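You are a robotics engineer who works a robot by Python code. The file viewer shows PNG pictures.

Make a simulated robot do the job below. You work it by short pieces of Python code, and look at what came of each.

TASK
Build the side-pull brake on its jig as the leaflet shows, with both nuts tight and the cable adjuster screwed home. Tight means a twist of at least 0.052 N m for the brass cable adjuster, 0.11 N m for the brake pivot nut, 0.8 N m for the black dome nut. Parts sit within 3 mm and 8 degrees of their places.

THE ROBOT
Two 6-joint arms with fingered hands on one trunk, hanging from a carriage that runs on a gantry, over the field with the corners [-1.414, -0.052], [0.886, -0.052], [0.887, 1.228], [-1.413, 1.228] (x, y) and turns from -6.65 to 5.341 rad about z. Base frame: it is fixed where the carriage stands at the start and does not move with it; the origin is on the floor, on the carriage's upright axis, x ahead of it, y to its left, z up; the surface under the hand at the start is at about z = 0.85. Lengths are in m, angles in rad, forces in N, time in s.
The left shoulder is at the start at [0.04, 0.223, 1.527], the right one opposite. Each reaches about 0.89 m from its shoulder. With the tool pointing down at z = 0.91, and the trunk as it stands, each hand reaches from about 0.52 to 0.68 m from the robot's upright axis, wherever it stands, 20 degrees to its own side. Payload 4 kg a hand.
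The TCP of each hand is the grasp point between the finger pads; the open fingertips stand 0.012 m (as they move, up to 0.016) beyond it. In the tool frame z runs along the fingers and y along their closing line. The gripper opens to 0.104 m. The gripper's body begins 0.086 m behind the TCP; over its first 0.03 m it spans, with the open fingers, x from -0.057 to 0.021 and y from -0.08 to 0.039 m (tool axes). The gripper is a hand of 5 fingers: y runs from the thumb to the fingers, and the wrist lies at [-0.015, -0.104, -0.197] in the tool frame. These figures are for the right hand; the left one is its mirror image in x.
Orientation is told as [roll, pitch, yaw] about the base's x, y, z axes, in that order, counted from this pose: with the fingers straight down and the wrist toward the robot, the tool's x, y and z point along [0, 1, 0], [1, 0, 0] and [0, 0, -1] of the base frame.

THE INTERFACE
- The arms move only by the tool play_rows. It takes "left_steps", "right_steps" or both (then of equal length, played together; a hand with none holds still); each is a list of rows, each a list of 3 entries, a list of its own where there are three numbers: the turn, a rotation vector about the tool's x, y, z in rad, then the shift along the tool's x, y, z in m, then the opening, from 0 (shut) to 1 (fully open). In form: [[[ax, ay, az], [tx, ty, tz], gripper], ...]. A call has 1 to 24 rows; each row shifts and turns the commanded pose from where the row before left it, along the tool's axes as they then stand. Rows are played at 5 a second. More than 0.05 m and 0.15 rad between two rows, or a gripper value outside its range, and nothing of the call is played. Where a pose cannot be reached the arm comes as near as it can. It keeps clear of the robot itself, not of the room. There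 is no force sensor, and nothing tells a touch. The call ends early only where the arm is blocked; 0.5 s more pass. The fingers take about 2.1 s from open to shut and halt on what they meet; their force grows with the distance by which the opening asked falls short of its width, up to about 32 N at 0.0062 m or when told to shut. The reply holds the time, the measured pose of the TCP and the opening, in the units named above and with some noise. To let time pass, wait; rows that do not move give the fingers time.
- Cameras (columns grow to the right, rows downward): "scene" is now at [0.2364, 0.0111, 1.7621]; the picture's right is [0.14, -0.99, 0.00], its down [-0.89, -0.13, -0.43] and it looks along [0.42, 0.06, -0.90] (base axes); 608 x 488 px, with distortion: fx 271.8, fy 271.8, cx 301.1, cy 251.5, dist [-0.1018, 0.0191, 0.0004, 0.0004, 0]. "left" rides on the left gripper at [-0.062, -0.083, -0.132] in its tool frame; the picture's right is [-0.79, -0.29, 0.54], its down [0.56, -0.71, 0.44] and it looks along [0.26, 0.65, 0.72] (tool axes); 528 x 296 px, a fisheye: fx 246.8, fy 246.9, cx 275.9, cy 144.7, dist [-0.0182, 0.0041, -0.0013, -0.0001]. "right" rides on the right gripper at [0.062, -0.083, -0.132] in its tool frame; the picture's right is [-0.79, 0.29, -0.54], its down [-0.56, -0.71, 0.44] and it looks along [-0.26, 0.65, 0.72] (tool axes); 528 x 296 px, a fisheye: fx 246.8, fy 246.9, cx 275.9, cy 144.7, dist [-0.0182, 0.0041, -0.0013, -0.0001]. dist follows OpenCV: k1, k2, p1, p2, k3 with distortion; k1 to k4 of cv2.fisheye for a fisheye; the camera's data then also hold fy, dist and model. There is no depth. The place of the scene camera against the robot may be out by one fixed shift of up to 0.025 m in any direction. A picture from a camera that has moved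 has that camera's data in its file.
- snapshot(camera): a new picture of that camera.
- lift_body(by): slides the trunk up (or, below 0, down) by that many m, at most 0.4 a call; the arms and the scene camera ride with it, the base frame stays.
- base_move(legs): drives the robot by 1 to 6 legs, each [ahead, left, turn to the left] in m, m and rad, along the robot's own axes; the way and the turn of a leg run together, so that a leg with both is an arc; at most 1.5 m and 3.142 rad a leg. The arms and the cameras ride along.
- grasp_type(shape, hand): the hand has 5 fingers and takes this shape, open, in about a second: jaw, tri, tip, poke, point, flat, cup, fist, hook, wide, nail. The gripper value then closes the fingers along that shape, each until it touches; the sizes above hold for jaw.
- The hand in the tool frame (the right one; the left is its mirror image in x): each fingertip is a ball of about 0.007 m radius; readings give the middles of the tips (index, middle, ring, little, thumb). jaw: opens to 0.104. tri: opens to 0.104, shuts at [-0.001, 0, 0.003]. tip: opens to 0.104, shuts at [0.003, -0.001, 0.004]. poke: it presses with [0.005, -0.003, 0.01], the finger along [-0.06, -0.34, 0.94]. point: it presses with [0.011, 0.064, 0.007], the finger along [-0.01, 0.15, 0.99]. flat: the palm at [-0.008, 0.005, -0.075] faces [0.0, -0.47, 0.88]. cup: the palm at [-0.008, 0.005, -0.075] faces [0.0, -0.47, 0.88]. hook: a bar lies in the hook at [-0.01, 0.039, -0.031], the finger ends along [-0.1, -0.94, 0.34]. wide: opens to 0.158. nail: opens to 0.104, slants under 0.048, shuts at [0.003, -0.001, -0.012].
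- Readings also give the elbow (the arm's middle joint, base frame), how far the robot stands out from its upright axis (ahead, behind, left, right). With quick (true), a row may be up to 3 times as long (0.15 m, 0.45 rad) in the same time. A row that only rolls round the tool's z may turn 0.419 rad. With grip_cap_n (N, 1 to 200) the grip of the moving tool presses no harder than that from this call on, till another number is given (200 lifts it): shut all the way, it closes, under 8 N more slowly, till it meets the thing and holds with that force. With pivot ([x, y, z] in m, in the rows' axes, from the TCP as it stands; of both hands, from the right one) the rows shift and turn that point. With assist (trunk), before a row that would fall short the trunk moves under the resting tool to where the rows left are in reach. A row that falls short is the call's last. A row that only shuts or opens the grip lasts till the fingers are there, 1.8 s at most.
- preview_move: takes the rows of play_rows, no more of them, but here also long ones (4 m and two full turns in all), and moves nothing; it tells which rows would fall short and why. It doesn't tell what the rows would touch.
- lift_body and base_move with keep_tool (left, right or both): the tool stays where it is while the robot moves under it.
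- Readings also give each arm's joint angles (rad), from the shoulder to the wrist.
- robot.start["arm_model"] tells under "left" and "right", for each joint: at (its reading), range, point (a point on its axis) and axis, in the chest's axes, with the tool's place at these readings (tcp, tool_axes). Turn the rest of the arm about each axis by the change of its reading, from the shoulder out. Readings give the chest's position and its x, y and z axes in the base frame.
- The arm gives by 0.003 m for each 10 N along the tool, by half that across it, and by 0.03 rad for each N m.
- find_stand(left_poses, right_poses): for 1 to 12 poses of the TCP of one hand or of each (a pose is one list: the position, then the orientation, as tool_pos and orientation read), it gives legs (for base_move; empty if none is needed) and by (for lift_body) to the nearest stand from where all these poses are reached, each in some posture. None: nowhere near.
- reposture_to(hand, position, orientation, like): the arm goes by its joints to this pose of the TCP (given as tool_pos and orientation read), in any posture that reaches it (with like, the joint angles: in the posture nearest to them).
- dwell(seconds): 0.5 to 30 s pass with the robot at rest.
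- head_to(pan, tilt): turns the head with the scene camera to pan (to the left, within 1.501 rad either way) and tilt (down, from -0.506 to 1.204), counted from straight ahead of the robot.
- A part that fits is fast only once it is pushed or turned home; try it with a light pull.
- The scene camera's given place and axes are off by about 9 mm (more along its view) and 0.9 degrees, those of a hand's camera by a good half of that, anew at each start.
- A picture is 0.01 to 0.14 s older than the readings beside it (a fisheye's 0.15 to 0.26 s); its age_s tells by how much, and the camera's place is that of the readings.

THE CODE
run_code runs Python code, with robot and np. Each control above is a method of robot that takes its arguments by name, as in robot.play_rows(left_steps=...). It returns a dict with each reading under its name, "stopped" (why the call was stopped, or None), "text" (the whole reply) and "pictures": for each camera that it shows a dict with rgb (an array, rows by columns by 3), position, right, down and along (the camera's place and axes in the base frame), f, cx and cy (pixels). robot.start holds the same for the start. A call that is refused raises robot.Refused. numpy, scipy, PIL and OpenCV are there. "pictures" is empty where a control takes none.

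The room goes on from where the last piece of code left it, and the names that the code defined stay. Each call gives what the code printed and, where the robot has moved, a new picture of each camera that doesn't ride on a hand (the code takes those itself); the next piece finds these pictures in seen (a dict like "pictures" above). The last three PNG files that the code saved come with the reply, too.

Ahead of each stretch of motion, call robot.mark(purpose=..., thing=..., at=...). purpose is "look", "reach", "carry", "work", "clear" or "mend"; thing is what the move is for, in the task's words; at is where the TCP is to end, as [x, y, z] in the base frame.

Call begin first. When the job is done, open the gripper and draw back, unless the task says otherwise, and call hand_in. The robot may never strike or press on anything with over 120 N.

Request:
begin()

```text
The code runs in /workdir/runs/start0.
time_s: 0.0
left_tool_pos: [0.5601, 0.2698, 1.0987]
left_orientation: [0.0, 0.001, 0.0]
left_width: 0.1035
left_shape: jaw
left_fingertips: [[-0.0118, 0.0578, 0.0028], [0.01, 0.0595, 0.0033], [0.0314, 0.0588, 0.0005], [0.0555, 0.0556, -0.0185], [0.0001, -0.0593, 0.0015]]
left_joint angles: [0.267, 0.002, 0.0, 1.705, 0.002, -1.328, 0.0]
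left_elbow: [0.1611, 0.2272, 1.2031]
right_tool_pos: [0.5567, -0.2801, 1.1713]
right_orientation: [0.0, 0.001, -0.001]
right_width: 0.1034
right_shape: jaw
right_fingertips: [[0.0112, 0.0577, 0.0031], [-0.0097, 0.0596, 0.0044], [-0.0312, 0.0589, 0.0001], [-0.0554, 0.0554, -0.0182], [0.0005, -0.059, 0.002]]
right_joint angles: [0.342, 0.033, 0.0, 1.852, 0.031, -1.548, 0.009]
right_elbow: [0.1855, -0.2327, 1.2149]
trunk travel left (down, up): [-0.7, 0.1]
robot x, y, heading: [0.0008, 0.0021, -0.002]
stands out: [0.637, 0.094, 0.334, 0.342]
chest position: [0.0015, -0.0002, 1.5279]
chest axes: [[1.0, 0.0, 0.0], [0.0, 1.0, 0.0], [0.0, 0.0, 1.0]]
head pan, tilt: [0.145, 1.129]
at 0 s; pictures: scene
```

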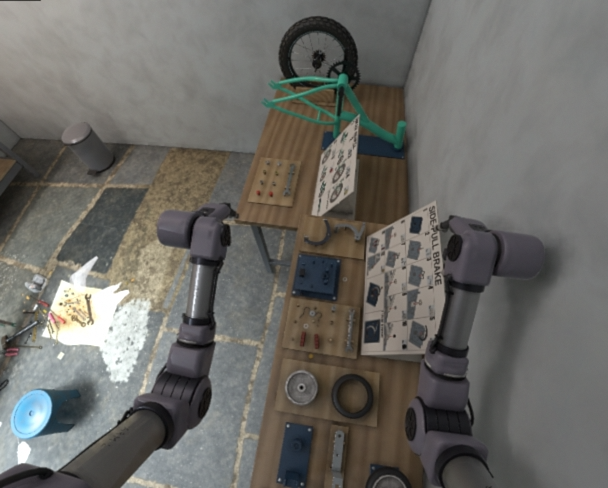

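```python
from PIL import Image
import cv2, json
print(robot.start.keys())
print(robot.start['text'] if 'text' in robot.start else '')
p=robot.start['pictures']['scene']
print({k:v for k,v in p.items() if k!='rgb'})
print(json.dumps(robot.start['arm_model'],default=str))
im=Image.fromarray(p['rgb'])
im.crop((260,180,480,400)).resize((1100,1100),Image.LANCZOS).save('a.png')
print([m for m in dir(robot) if not m.startswith('_')])
```

```text
dict_keys(['stopped', 'text', 'time_s', 'left_tool_pos', 'left_orientation', 'left_width', 'left_shape', 'left_fingertips', 'left_joint angles', 'left_elbow', 'right_tool_pos', 'right_orientation', 'right_width', 'right_shape', 'right_fingertips', 'right_joint angles', 'right_elbow', 'trunk travel left (down, up)', 'robot x, y, heading', 'stands out', 'chest position', 'chest axes', 'head pan, tilt', 'pictures', 'arm_model'])
time_s: 0.0
left_tool_pos: [0.5601, 0.2698, 1.0987]
left_orientation: [0.0, 0.001, 0.0]
left_width: 0.1035
left_shape: jaw
left_fingertips: [[-0.0118, 0.0578, 0.0028], [0.01, 0.0595, 0.0033], [0.0314, 0.0588, 0.0005], [0.0555, 0.0556, -0.0185], [0.0001, -0.0593, 0.0015]]
left_joint angles: [0.267, 0.002, 0.0, 1.705, 0.002, -1.328, 0.0]
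left_elbow: [0.1611, 0.2272, 1.2031]
right_tool_pos: [0.5567, -0.2801, 1.1713]
right_orientation: [0.0, 0.001, -0.001]
right_width: 0.1034
right_shape: jaw
right_fingertips: [[0.0112, 0.0577, 0.0031], [-0.0097, 0.0596, 0.0044], [-0.0312, 0.0589, 0.0001], [-0.0554, 0.0554, -0.0182], [0.0005, -0.059, 0.002]]
right_joint angles: [0.342, 0.033, 0.0, 1.852, 0.031, -1.548, 0.009]
right_elbow: [0.1855, -0.2327, 1.2149]
trunk travel left (down, up): [-0.7, 0.1]
robot x, y, heading: [0.0008, 0.0021, -0.002]
stands out: [0.637, 0.094, 0.334, 0.342]
chest position: [0.0015, -0.0002, 1.5279]
chest axes: [[1.0, 0.0, 0.0], [0.0, 1.0, 0.0], [0.0, 0.0, 1.0]]
head pan, tilt: [0.145, 1.129]
{'position': array([0.2364, 0.0111, 1.7621]), 'right': array([ 0.1439, -0.9896,  0.    ]), 'down': array([-0.8948, -0.1301, -0.4271]), 'along': array([ 0.4227,  0.0615, -0.9042]), 'f': 271.8, 'cx': 301.1, 'cy': 251.5, 'fy': 271.8, 'dist': array([-0.1018,  0.0191,  0.0004,  0.0004,  0.    ]), 'model': 'radial', 'age_s': 0.039}
{"left": {"at": [0.26738, 0.00192, 0.0, 1.70571, 0.00192, -1.3275, 0.00035], "range": [[-1.15192, 2.96706], [-0.40143, 2.56563], [0.0, 0.0], [0.03491, 2.51327], [-2.86234, 2.86234], [-2.00713, 2.00713], [-3.00197, 3.00197]], "point": [[0.04, 0.1524, 0.0], [0.04, 0.223, 0.0], [0.0673, 0.2232, -0.0995], [0.1601, 0.2237, -0.3239], [0.2629, 0.2237, -0.313], [0.4562, 0.2862, -0.2307], [0.4893, 0.2862, -0.2747]], "axis": [[0.0, -1.0, 0.0], [0.9644, 0.0, 0.2643], [0.0, 0.0, 0.0], [0.0005, -1.0, -0.0019], [-0.9201, 0.0003, -0.3917], [-0.0002, -1.0, -0.0002], [-0.6018, -0.0001, 0.7987]], "slides": [false, false, false, false, false, false, false], "tcp": [0.5606, 0.2712, -0.428], "tool_axes": [[0.0, 1.0, 0.0001], [1.0, 0.0, 0.0], [0.0, 0.0001, -1.0]]}, "right": {"at": [0.34261, 0.03246, 0.0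, 1.85127, 0.03107, -1.54793, 0.0089], "range": [[-1.15192, 2.96706], [-0.40143, 2.56563], [0.0, 0.0], [0.03491, 2.51327], [-2.86234, 2.86234], [-2.00713, 2.00713], [-3.00197, 3.00197]], "point": [[0.04, -0.1523, 0.0], [0.04, -0.223, 0.0], [0.0747, -0.2263, -0.0972], [0.184, -0.2342, -0.3138], [0.282, -0.2342, -0.2807], [0.453, -0.2949, -0.1578], [0.4861, -0.2949, -0.2017]], "axis": [[0.0, -1.0, 0.0], [-0.9419, 0.0, -0.3359], [0.0, 0.0, 0.0], [-0.0109, -0.9995, 0.0306], [0.8121, 0.009, 0.5834], [0.0072, -1.0, 0.0054], [0.6018, 0.0, -0.7986]], "slides": [false, false, false, false, false, false, false], "tcp": [0.5574, -0.2799, -0.3551], "tool_axes": [[0.0, 1.0, 0.0], [1.0, 0.0, 0.0], [0.0, 0.0, -1.0]]}}
['Refused', 'start']
at 0 s; pictures: a.png
```

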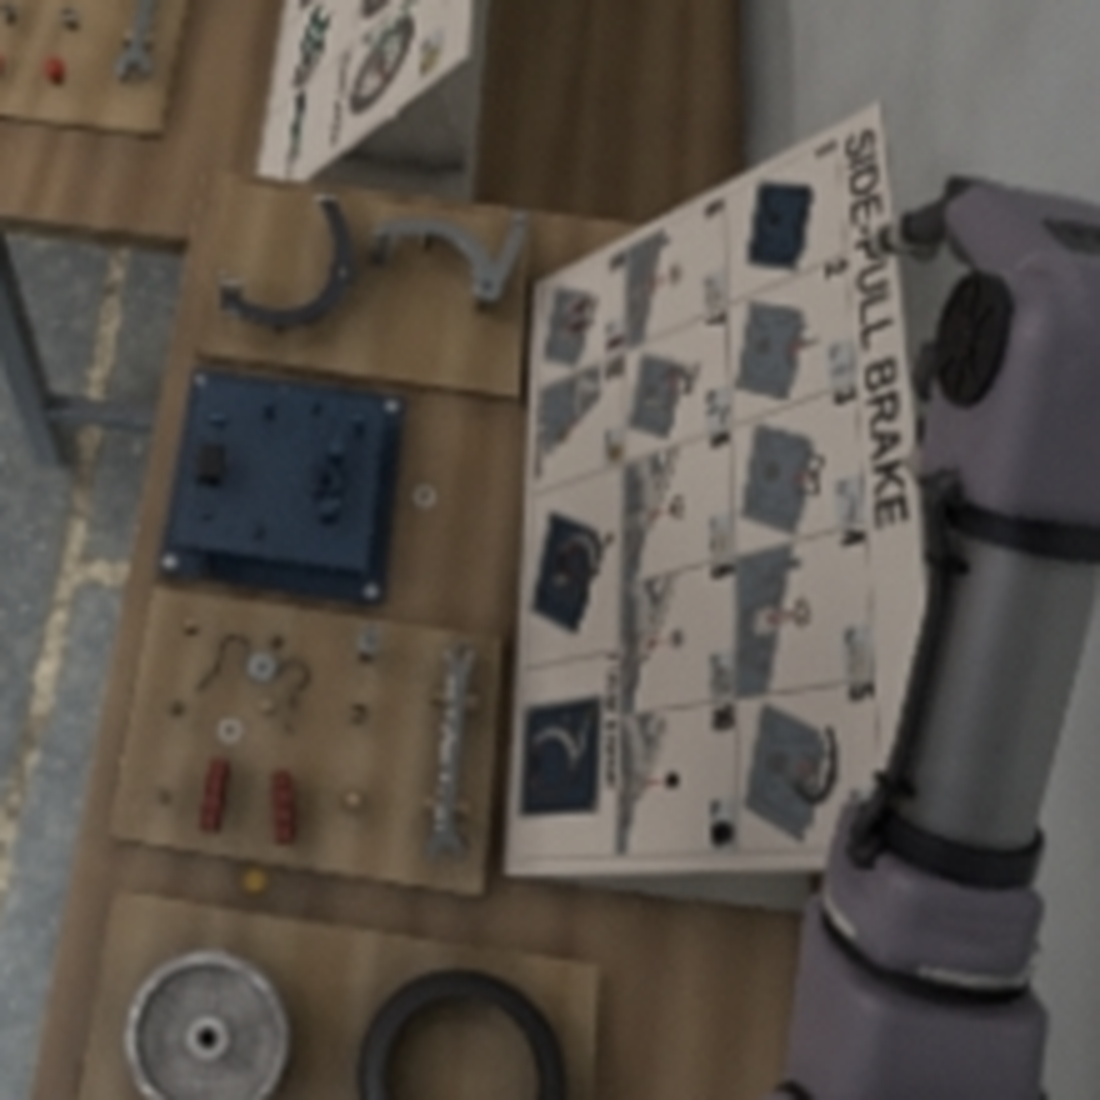

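```python
def snap(c):
    r=robot.snapshot(camera=c)
    return r['pictures'][c]
def save(p,name,scale=2,crop=None):
    im=Image.fromarray(p['rgb'] if isinstance(p,dict) else p)
    if crop: im=im.crop(crop)
    im.resize((int(im.width*scale),int(im.height*scale)),Image.LANCZOS).save(name)
L=snap('left');R=snap('right')
print({k:v for k,v in L.items() if k!='rgb'})
print({k:v for k,v in R.items() if k!='rgb'})
save(L,'l.png');save(R,'r.png')
```

```text
{'position': array([0.4795, 0.21  , 1.2313]), 'right': array([-0.2894, -0.7883, -0.543 ]), 'down': array([-0.7052,  0.5592, -0.4359]), 'along': array([ 0.6473,  0.2568, -0.7177]), 'f': 246.8, 'cx': 275.9, 'cy': 144.7, 'fy': 246.9, 'dist': array([-0.0182,  0.0041, -0.0013, -0.0001]), 'model': 'fisheye', 'age_s': 0.182}
{'position': array([ 0.474 , -0.2188,  1.3049]), 'right': array([ 0.2899, -0.7884,  0.5425]), 'down': array([-0.7061, -0.559 , -0.4348]), 'along': array([ 0.646 , -0.257 , -0.7187]), 'f': 246.8, 'cx': 275.9, 'cy': 144.7, 'fy': 246.9, 'dist': array([-0.0182,  0.0041, -0.0013, -0.0001]), 'model': 'fisheye', 'age_s': 0.184}
at 0 s; pictures: l.png, r.png
```

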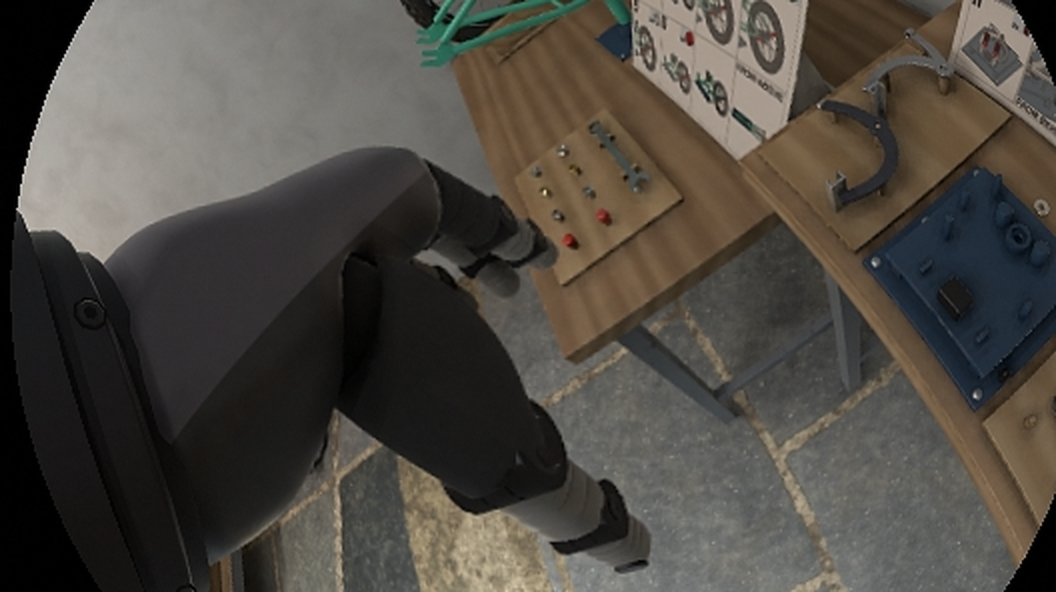

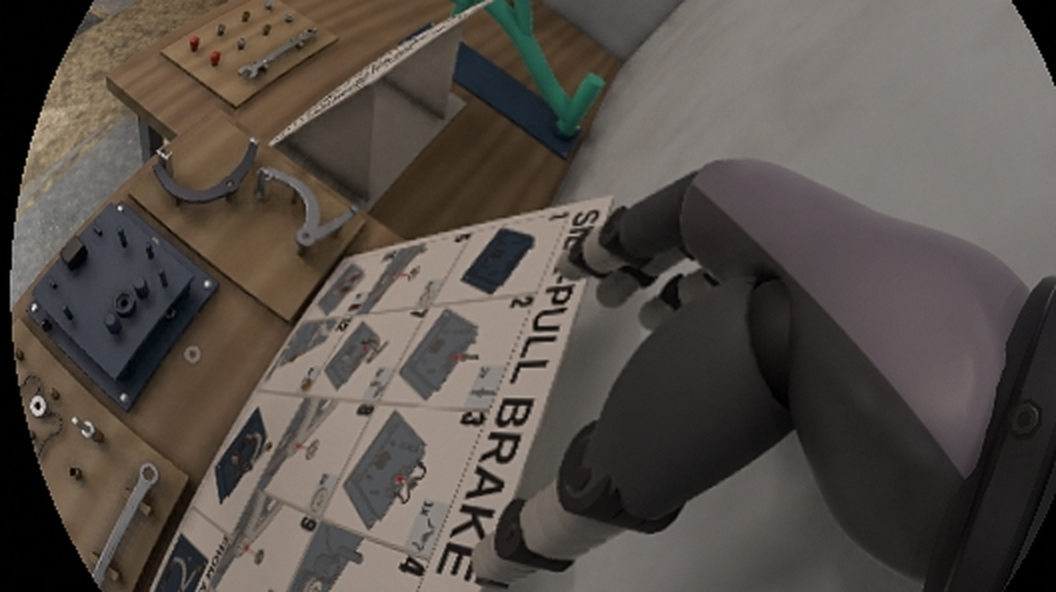

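```python
from scipy.spatial.transform import Rotation as Rot
from scipy.optimize import least_squares
np.set_printoptions(precision=4,suppress=True,linewidth=160)
def Kof(p): return np.array([[p['f'],0,p['cx']],[0,p['fy'],p['cy']],[0,0,1.]])
def Rof(p):
    M=np.array([p['right'],p['down'],p['along']],float).T
    u,s,vt=np.linalg.svd(M); return u@vt
def ray(p,uv):
    uv=np.array(uv,float).reshape(-1,1,2)
    if p['model']=='fisheye':
        x=(uv[:,0,0]-p['cx'])/p['f'];y=(uv[:,0,1]-p['cy'])/p['fy']
        td=np.hypot(x,y);t=td.copy();k=p['dist']
        for i in range(20): t=td/(1+k[0]*t**2+k[1]*t**4+k[2]*t**6+k[3]*t**8)
        s=np.sin(t)/np.maximum(td,1e-9)
        d=np.stack([x*s,y*s,np.cos(t)],1)
    else:
        n=cv2.undistortPointsIter(uv,Kof(p),np.array(p['dist'],float),None,None,(3,100,1e-9))[:,0]
        d=np.c_[n,np.ones(len(n))];d/=np.linalg.norm(d,axis=1)[:,None]
    return (d@Rof(p).T).squeeze()
def proj(p,X):
    X=np.array(X,float).reshape(-1,3)
    c=(X-p['position'])@Rof(p)
    if p['model']=='fisheye':
        r=np.hypot(c[:,0],c[:,1]);t=np.arctan2(r,c[:,2]);k=p['dist']
        td=t*(1+k[0]*t**2+k[1]*t**4+k[2]*t**6+k[3]*t**8)
        s=td/np.maximum(r,1e-12)
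        return np.stack([p['f']*c[:,0]*s+p['cx'],p['fy']*c[:,1]*s+p['cy']],1).squeeze()
    x=c[:,0]/c[:,2];y=c[:,1]/c[:,2];k1,k2,p1,p2,k3=p['dist'];r2=x*x+y*y
    g=1+k1*r2+k2*r2**2+k3*r2**3
    xd=x*g+2*p1*x*y+p2*(r2+2*x*x);yd=y*g+p1*(r2+2*y*y)+2*p2*x*y
    return np.stack([p['f']*xd+p['cx'],p['fy']*yd+p['cy']],1).squeeze()
def onz(p,uv,z):
    d=np.atleast_2d(ray(p,uv));t=(z-p['position'][2])/d[:,2]
    return (p['position']+d*t[:,None]).squeeze()
def tri(obs):
    A=np.zeros((3,3));b=np.zeros(3)
    for p,uv in obs:
        d=ray(p,uv);M=np.eye(3)-np.outer(d,d);A+=M;b+=M@p['position']
    X=np.linalg.solve(A,b)
    return X,[np.round(proj(p,X)-np.array(uv),1) for p,uv in obs]
S0=robot.start['pictures']['scene'];L0=L;R0=R
def s(u,v): return (260+u/5-0.5,180+v/5-0.5)
def h(u,v): return (u/2-0.5,v/2-0.5)
print('jig screw far-left',tri([(S0,s(200,381)),(L0,h(876,264)),(R0,h(121,208))]))
print('jig screw far-right',tri([(S0,s(391,406)),(R0,h(207,285))]))
print('jig screw near-left',tri([(S0,s(171,562)),(L0,h(978,394))]))
print('jig screw near-right',tri([(S0,s(371,592)),(R0,h(124,398))]))
print('washer',tri([(S0,s(425,496)),(L0,h(1042,207)),(R0,h(193,354))]))
print('leaflet top far',tri([(S0,s(878,103)),(R0,h(613,196))]))
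print('leaflet2 bottom',tri([(S0,s(260,177)),(L0,h(740,160)),(R0,h(270,144))]))
print('leaflet2 top near',tri([(S0,(359,116)),(R0,h(492,3))]))
for n,uv in dict(lb1=s(537,283),lb2=s(505,873),board=s(115,835),board2=s(500,637),arms=s(200,352),arms2=s(527,215)).items(): print(n,onz(S0,uv,0.85))
```

```text
jig screw far-left (array([0.6358, 0.0775, 0.8591]), [array([-0.7,  1.2]), array([ 0.8, -0.5]), array([ 1.5, -1.8])])
jig screw far-right (array([ 0.6274, -0.0633,  0.8777]), [array([0.1, 1.4]), array([ 1. , -2.5])])
jig screw near-left (array([0.5017, 0.0763, 0.8585]), [array([-0.2,  0.3]), array([-0.1, -0.9])])
jig screw near-right (array([ 0.4948, -0.0628,  0.8733]), [array([0.3, 0.7]), array([ 0.1, -1.4])])
washer (array([ 0.5731, -0.0903,  0.8559]), [array([-1.2,  0.9]), array([ 1.5, -0.1]), array([ 2.3, -1.8])])
leaflet top far (array([ 0.7688, -0.3131,  1.1052]), [array([-2.4,  0.6]), array([4.7, 0.9])])
leaflet2 bottom (array([0.9063, 0.0682, 0.7374]), [array([-1.5, -1.2]), array([4.4, 2.1]), array([ 1.5, -1.7])])
leaflet2 top near (array([ 1.2695, -0.0722,  0.9582]), [array([-5.1,  5.4]), array([ 8.7, -2.4])])
lb1 [ 0.7638 -0.1673  0.85  ]
lb2 [ 0.3307 -0.1672  0.85  ]
board [0.3193 0.0838 0.85  ]
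board2 [ 0.4846 -0.1541  0.85  ]
arms [0.6684 0.08   0.85  ]
arms2 [ 0.8239 -0.1572  0.85  ]
at 0 s; pictures: none, as the robot has not moved
```

```python
AM=robot.start['arm_model']
R_DOWN=np.array([[0,1,0],[1,0,0],[0,0,-1.]]).T
def Rrpy(o): return Rot.from_euler('xyz',o).as_matrix()@R_DOWN
def rpyof(R): return Rot.from_matrix(R@R_DOWN.T).as_euler('xyz')
def rv(v): return Rot.from_rotvec(v).as_matrix()
def Rz(a): return rv([0,0,a])
def Rx(a): return rv([a,0,0])
def Ry(a): return rv([0,a,0])
IDX=[0,1,3,4,5,6]
def _rod(a,t):
    K=np.array([[0,-a[2],a[1]],[a[2],0,-a[0]],[-a[1],a[0],0]]);return np.eye(3)+np.sin(t)*K+(1-np.cos(t))*K@K
MOD={}
for hnd in ('left','right'):
    m=AM[hnd]
    ax=np.array(m['axis'])[IDX];ax/=np.linalg.norm(ax,axis=1)[:,None]
    MOD[hnd]=dict(at=np.array(m['at'])[IDX],rng=np.array(m['range'])[IDX],pt=np.array(m['point'])[IDX],ax=ax,tcp=np.array(m['tcp']),R=np.array(m['tool_axes']).T)
def fk(hnd,q,jac=False):
    m=MOD[hnd];R=np.eye(3);t=np.zeros(3);P=[];A=[]
    for i in range(6):
        P.append(R@m['pt'][i]+t);A.append(R@m['ax'][i])
        Ri=_rod(m['ax'][i],q[i]-m['at'][i]);t=t+R@(m['pt'][i]-Ri@m['pt'][i]);R=R@Ri
    p=R@m['tcp']+t;Rt=R@m['R']
    if jac:
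        P=np.array(P);A=np.array(A)
        return p,Rt,np.vstack([np.cross(A,p-P).T,A.T]),P
    return p,Rt
def ik(hnd,p,R,q0,it=60):
    m=MOD[hnd];q=np.array(q0,float)
    for i in range(it):
        pp,RR,J,P=fk(hnd,q,True)
        e=np.r_[p-pp,0.3*Rot.from_matrix(R@RR.T).as_rotvec()];J=J.copy();J[3:]*=0.3
        if np.linalg.norm(e)<1e-5:break
        dq=J.T@np.linalg.solve(J@J.T+1e-5*np.eye(6),e)
        n=np.abs(dq).max()
        if n>0.3:dq*=0.3/n
        q=np.clip(q+dq,m['rng'][:,0],m['rng'][:,1])
    return q,np.linalg.norm(e)
def margin(hnd,q):
    r=MOD[hnd]['rng'];return np.minimum(q-r[:,0],r[:,1]-q).min()
# yaw range, tool down, for targets in the chest frame (right arm)
for dz in (-0.62,-0.52,-0.42,-0.32):
  for X in (0.42,0.5,0.57,0.64):
    out=[]
    for Y in (-0.25,-0.12,0.0,0.1):
        p=np.array([X,Y,dz]);best=None
        q0,e=ik('right',p,Rrpy([0,0,0.3]),MOD['right']['at'],200)
        if e>1e-3: out.append('   none    ');continue
        lim=[]
        for sg in (-1,1):
            q=q0.copy();a=0.3
            while abs(a)<4:
                q1,e=ik('right',p,Rrpy([0,0,a+sg*0.1]),q,20)
                if e>1e-3 or np.abs(q1-q).max()>0.6:break
                q=q1;a+=sg*0.1
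            lim.append(a)
        out.append('%5.1f..%4.1f'%tuple(lim))
    print(dz,X,out)
```

```text
-0.62 0.42 [' -2.8.. 3.0', ' -0.1.. 3.3', '   none    ', '   none    ']
-0.62 0.5 [' -2.0.. 1.7', ' -1.6.. 1.9', '   none    ', '   none    ']
-0.62 0.57 [' -1.3.. 1.1', ' -1.0.. 1.2', '  0.3.. 1.0', '   none    ']
-0.62 0.64 ['  0.2.. 0.3', '   none    ', '   none    ', '   none    ']
-0.52 0.42 [' -2.3.. 2.0', '   none    ', '   none    ', '   none    ']
-0.52 0.5 [' -2.9.. 3.0', '  0.1.. 3.0', '   none    ', '   none    ']
-0.52 0.57 [' -2.0.. 1.7', ' -0.4.. 1.9', '   none    ', '   none    ']
-0.52 0.64 [' -1.3.. 1.1', ' -1.0.. 1.2', '   none    ', '   none    ']
-0.42 0.42 [' -0.9.. 1.7', '   none    ', '   none    ', '   none    ']
-0.42 0.5 [' -2.0.. 1.7', '   none    ', '   none    ', '   none    ']
-0.42 0.57 [' -2.7.. 2.4', '  0.1.. 2.4', '   none    ', '   none    ']
-0.42 0.64 [' -1.8.. 1.5', ' -0.5.. 1.6', '   none    ', '   none    ']
-0.32 0.42 [' -0.5.. 1.5', '   none    ', '   none    ', '   none    ']
-0.32 0.5 [' -1.6.. 1.4', '   none    ', '   none    ', '   none    ']
-0.32 0.57 [' -1.7.. 1.5', '  0.3.. 1.5', '   none    ', '   none    ']
-0.32 0.64 [' -2.1.. 1.8', ' -0.1.. 1.9', '   none    ', '   none    ']
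at 0 s; pictures: none, as the robot has not moved
```

```python
def snapavg(c,n=4):
    ps=[snap(c) for i in range(n)]
    p=dict(ps[-1]);p['rgb']=np.mean([q['rgb'].astype(float) for q in ps],0).round().astype(np.uint8)
    p['position']=np.mean([q['position'] for q in ps],0)
    for k in('right','down','along'):p[k]=np.mean([q[k] for q in ps],0)
    return p
def rect(p,O,U,V,w,hh,res):
    # image of the plane O+u*U+v*V, u in 0..w, v in 0..hh
    nu,nv=int(w/res),int(hh/res)
    u,v=np.meshgrid((np.arange(nu)+.5)*res,(np.arange(nv)+.5)*res)
    X=np.array(O)+u[...,None]*np.array(U)+v[...,None]*np.array(V)
    uv=proj(p,X.reshape(-1,3)).reshape(nv,nu,2).astype(np.float32)
    return cv2.remap(p['rgb'],uv[...,0],uv[...,1],cv2.INTER_LANCZOS4)
Ra=snapavg('right',6);Sa=snapavg('scene',6)
O=np.array([0.775,-0.32,1.115]);V=np.array([0,0.497,-0.868])
a=rect(Ra,O,[-1,0,0],V,0.46,0.32,0.00035);b=rect(Sa,O,[-1,0,0],V,0.46,0.32,0.00035)
Image.fromarray(a).save('a.png');Image.fromarray(b).save('b.png')
print(robot.snapshot(camera='scene')['text'])
```

```text
taken
at 0 s; pictures: a.png, b.png
```

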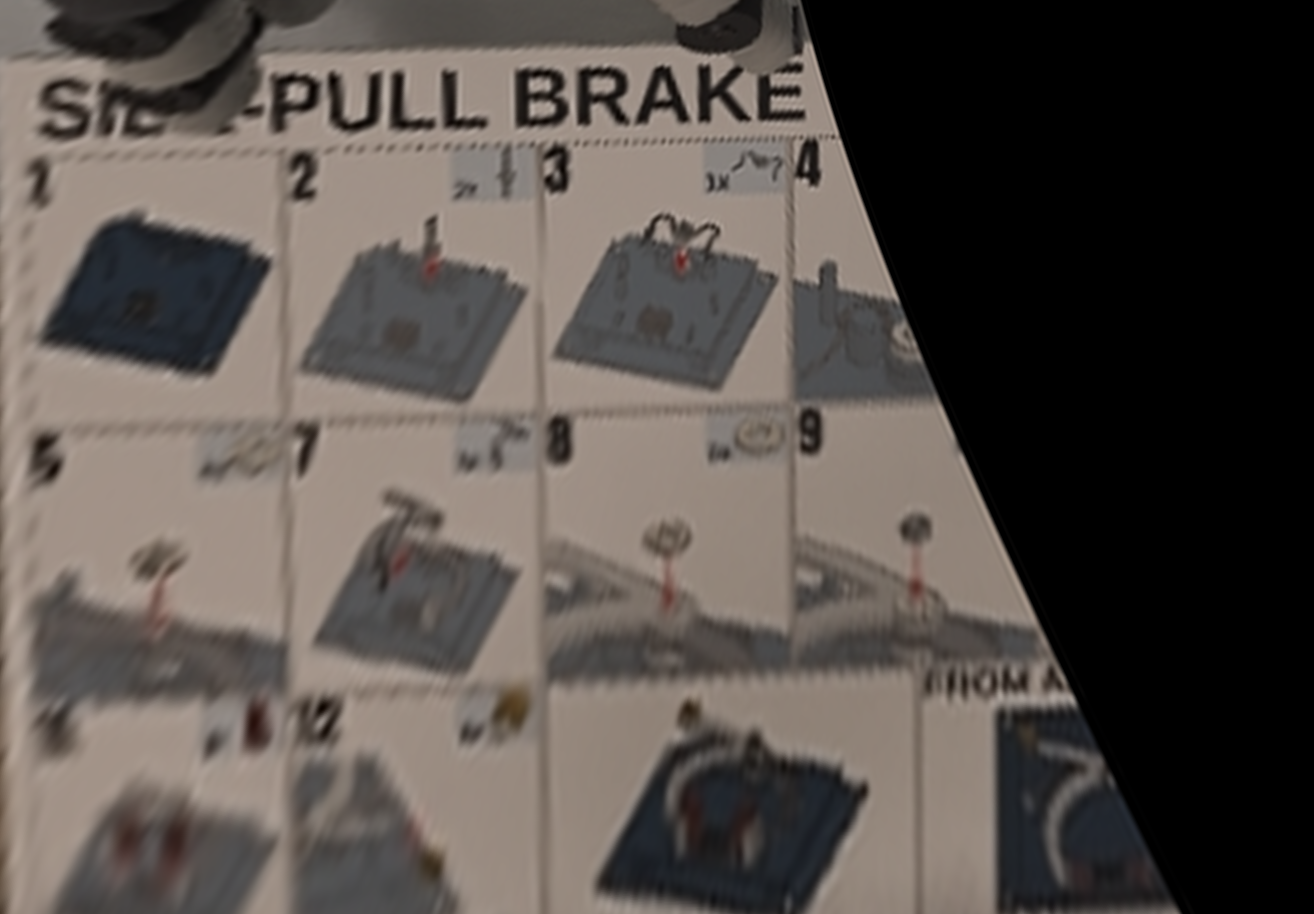

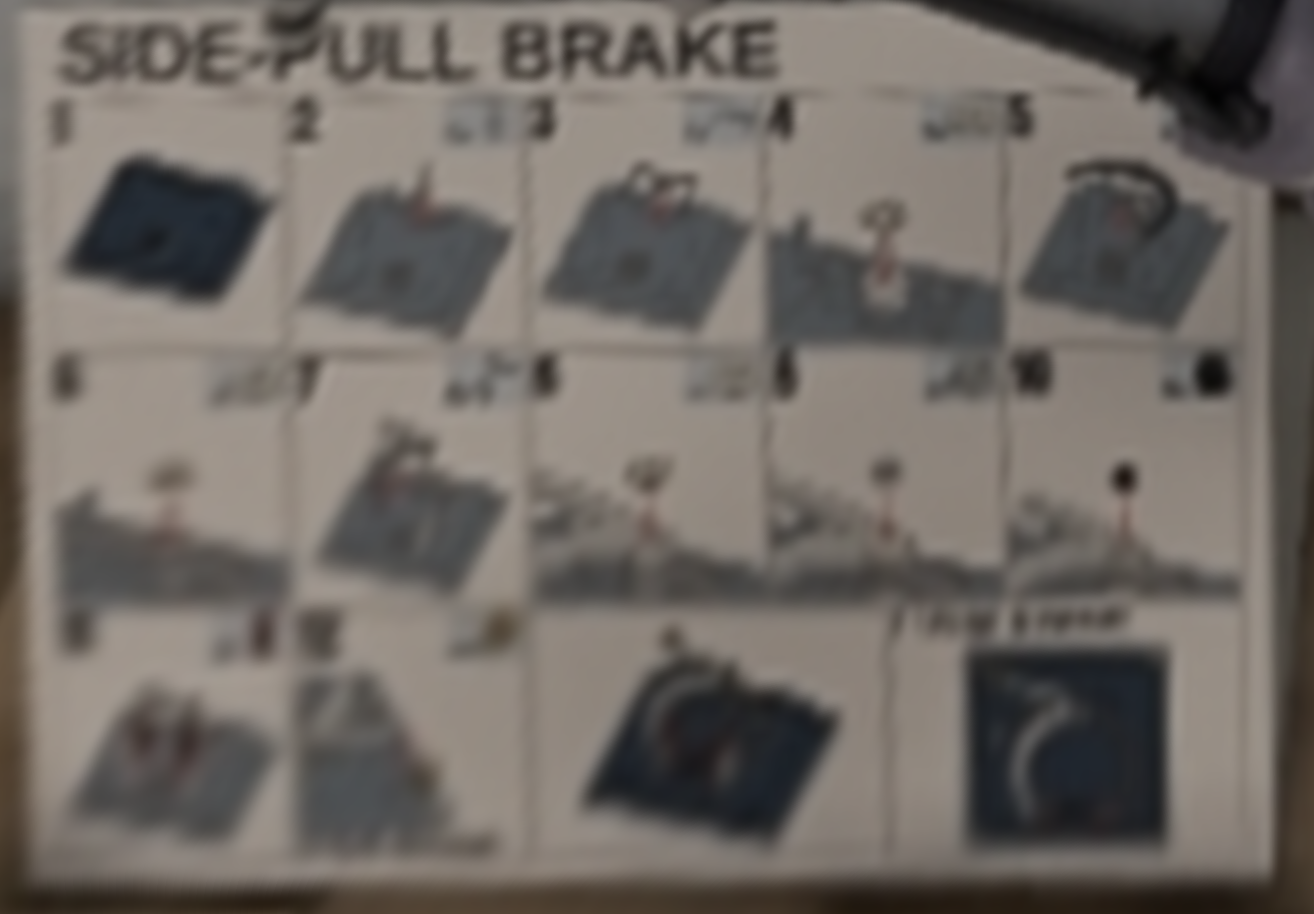

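```python
print(onz(S0,(355,190),0.97),onz(S0,(355,190),1.0))
xb,yb=0.74,0.50
l=(xb+yb)*np.pi/4;a=(xb-yb)*np.pi/4
robot.mark(purpose='reach',thing='side-pull brake jig',at=[0.46,-0.057,1.171])
r=robot.base_move(legs=[[a,l,-np.pi/2]])
print(r['text'])
ST=r
```

```text
[ 0.8804 -0.0938  0.97  ] [ 0.856  -0.0898  1.    ]
time_s: 5.2
left_tool_pos: [1.0081, -0.0621, 1.0986]
left_orientation: [0.002, 0.001, -1.571]
left_width: 0.1035
left_shape: jaw
left_fingertips: [[-0.0118, 0.0578, 0.0028], [0.01, 0.0595, 0.0033], [0.0314, 0.0588, 0.0005], [0.0555, 0.0556, -0.0185], [0.0001, -0.0593, 0.0015]]
left_joint angles: [0.267, 0.002, 0.0, 1.705, 0.002, -1.328, 0.0]
left_elbow: [0.9636, 0.3388, 1.2052]
right_tool_pos: [0.4569, -0.0582, 1.1715]
right_orientation: [0.002, -0.001, -1.573]
right_width: 0.1038
right_shape: jaw
right_fingertips: [[0.0112, 0.0577, 0.0031], [-0.0097, 0.0596, 0.0044], [-0.0312, 0.0589, 0.0001], [-0.0554, 0.0554, -0.0182], [0.0005, -0.059, 0.002]]
right_joint angles: [0.342, 0.033, 0.0, 1.852, 0.031, -1.548, 0.009]
right_elbow: [0.5037, 0.3178, 1.2116]
trunk travel left (down, up): [-0.7, 0.1]
robot x, y, heading: [0.7399, 0.4991, -1.572]
stands out: [0.637, 0.094, 0.333, 0.343]
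chest position: [0.7382, 0.4991, 1.527]
chest axes: [[-0.0015, -1.0, 0.0], [1.0, -0.0015, -0.0003], [0.0003, 0.0, 1.0]]
head pan, tilt: [0.145, 1.129]
cut short: leg 1
at 5 s; pictures: scene
```

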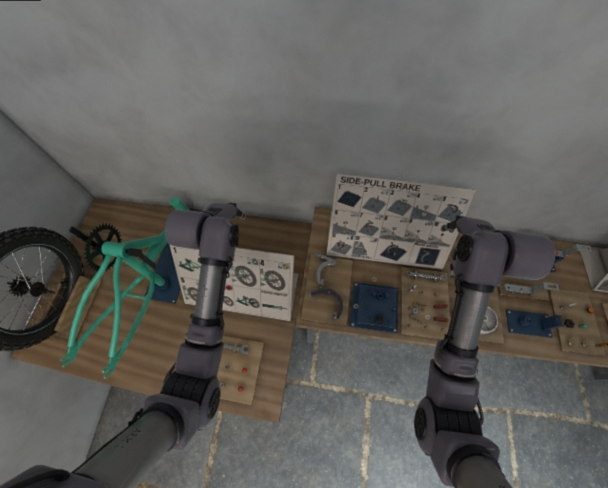

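```python
S1=snapavg('scene',6);R1=snapavg('right',6);L1=snapavg('left',3)
save(S1,'a.png',7,(300,235,470,345));save(R1,'r.png',2.5)
Image.fromarray(rect(R1,O,[-1,0,0],V,0.46,0.32,0.00035)).save('b.png')
```

```text
at 5 s; pictures: a.png, r.png, b.png
```

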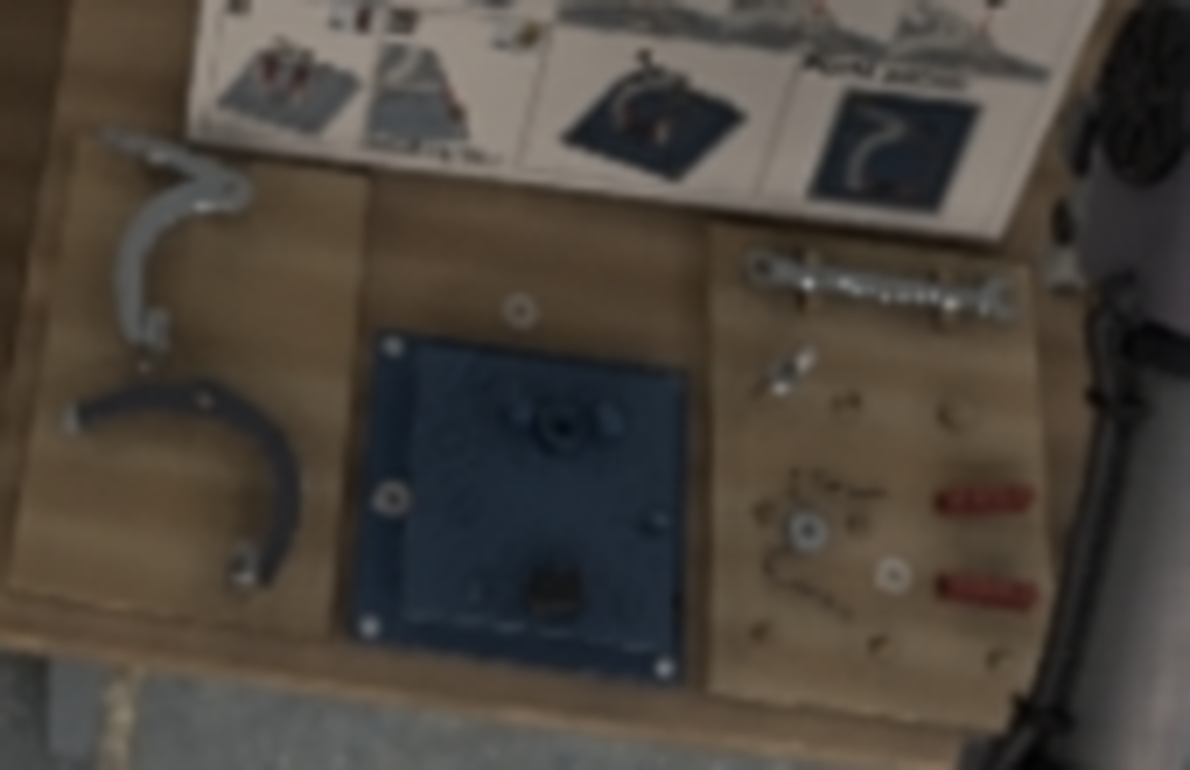

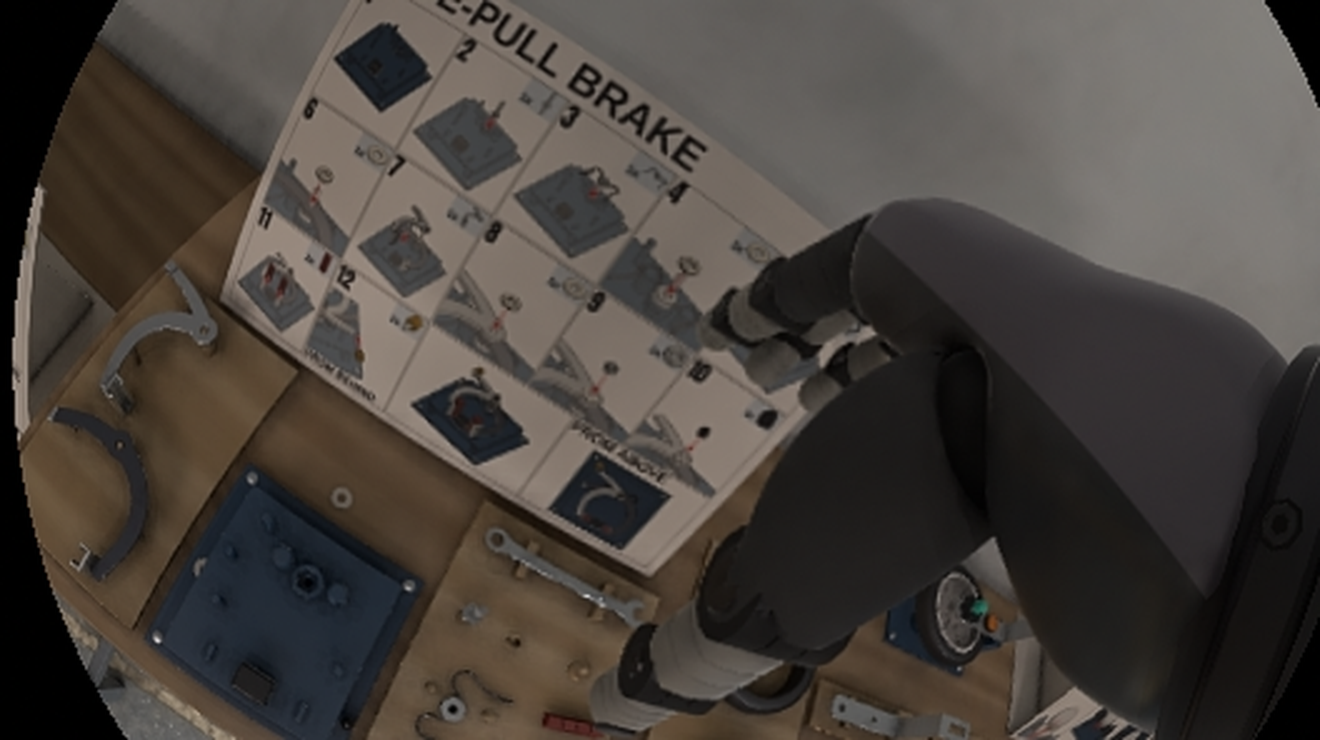

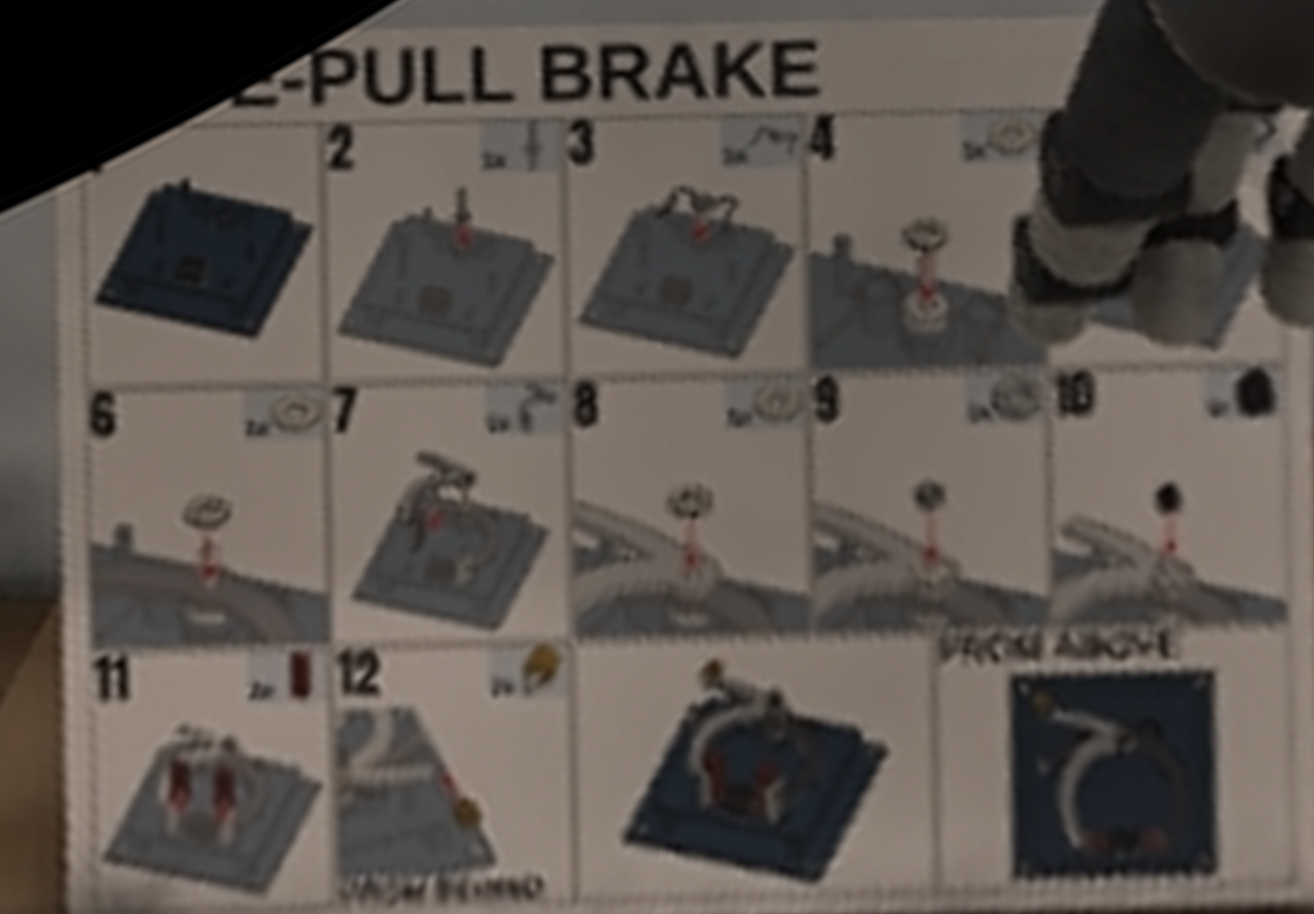

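```python
ps=[robot.snapshot(camera='right') for i in range(8)]
print(ps[0].keys())
print(np.array([np.r_[p['pictures']['right']['position'],p['pictures']['right']['along']] for p in ps]))
r=robot.preview_move(right_steps=[[[0,0,0.3],[0.05,0.02,0.05],0.5]])
print(r)
save(R1,'a.png',6,(40,180,280,296))
save(R0,'b.png',7,(0,60,160,296))
save(L0,'c.png',7,(380,0,528,230))
```

```text
dict_keys(['stopped', 'text', 'taken', 'pictures'])
[[ 0.5189  0.025   1.3043 -0.2594 -0.6464 -0.7174]
 [ 0.5189  0.025   1.3043 -0.2594 -0.6464 -0.7174]
 [ 0.5189  0.025   1.3043 -0.2594 -0.6464 -0.7174]
 [ 0.5189  0.025   1.3043 -0.2594 -0.6464 -0.7174]
 [ 0.5189  0.025   1.3043 -0.2594 -0.6464 -0.7174]
 [ 0.5189  0.025   1.3043 -0.2594 -0.6464 -0.7174]
 [ 0.5189  0.025   1.3043 -0.2594 -0.6464 -0.7174]
 [ 0.5189  0.025   1.3043 -0.2594 -0.6464 -0.7174]]
{'stopped': None, 'text': 'every row is in reach\nright fingertips at the last pose, as now bent (base frame): [[0.501, -0.137, 1.119], [0.481, -0.131, 1.118], [0.461, -0.125, 1.122], [0.439, -0.114, 1.14], [0.525, -0.022, 1.12]]', 'every row is in reach': '', 'right fingertips at the last pose, as now bent (base frame)': [[0.501, -0.137, 1.119], [0.481, -0.131, 1.118], [0.461, -0.125, 1.122], [0.439, -0.114, 1.14], [0.525, -0.022, 1.12]], 'pictures': {}}
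at 5 s; pictures: scene, a.png, b.png, c.png
```

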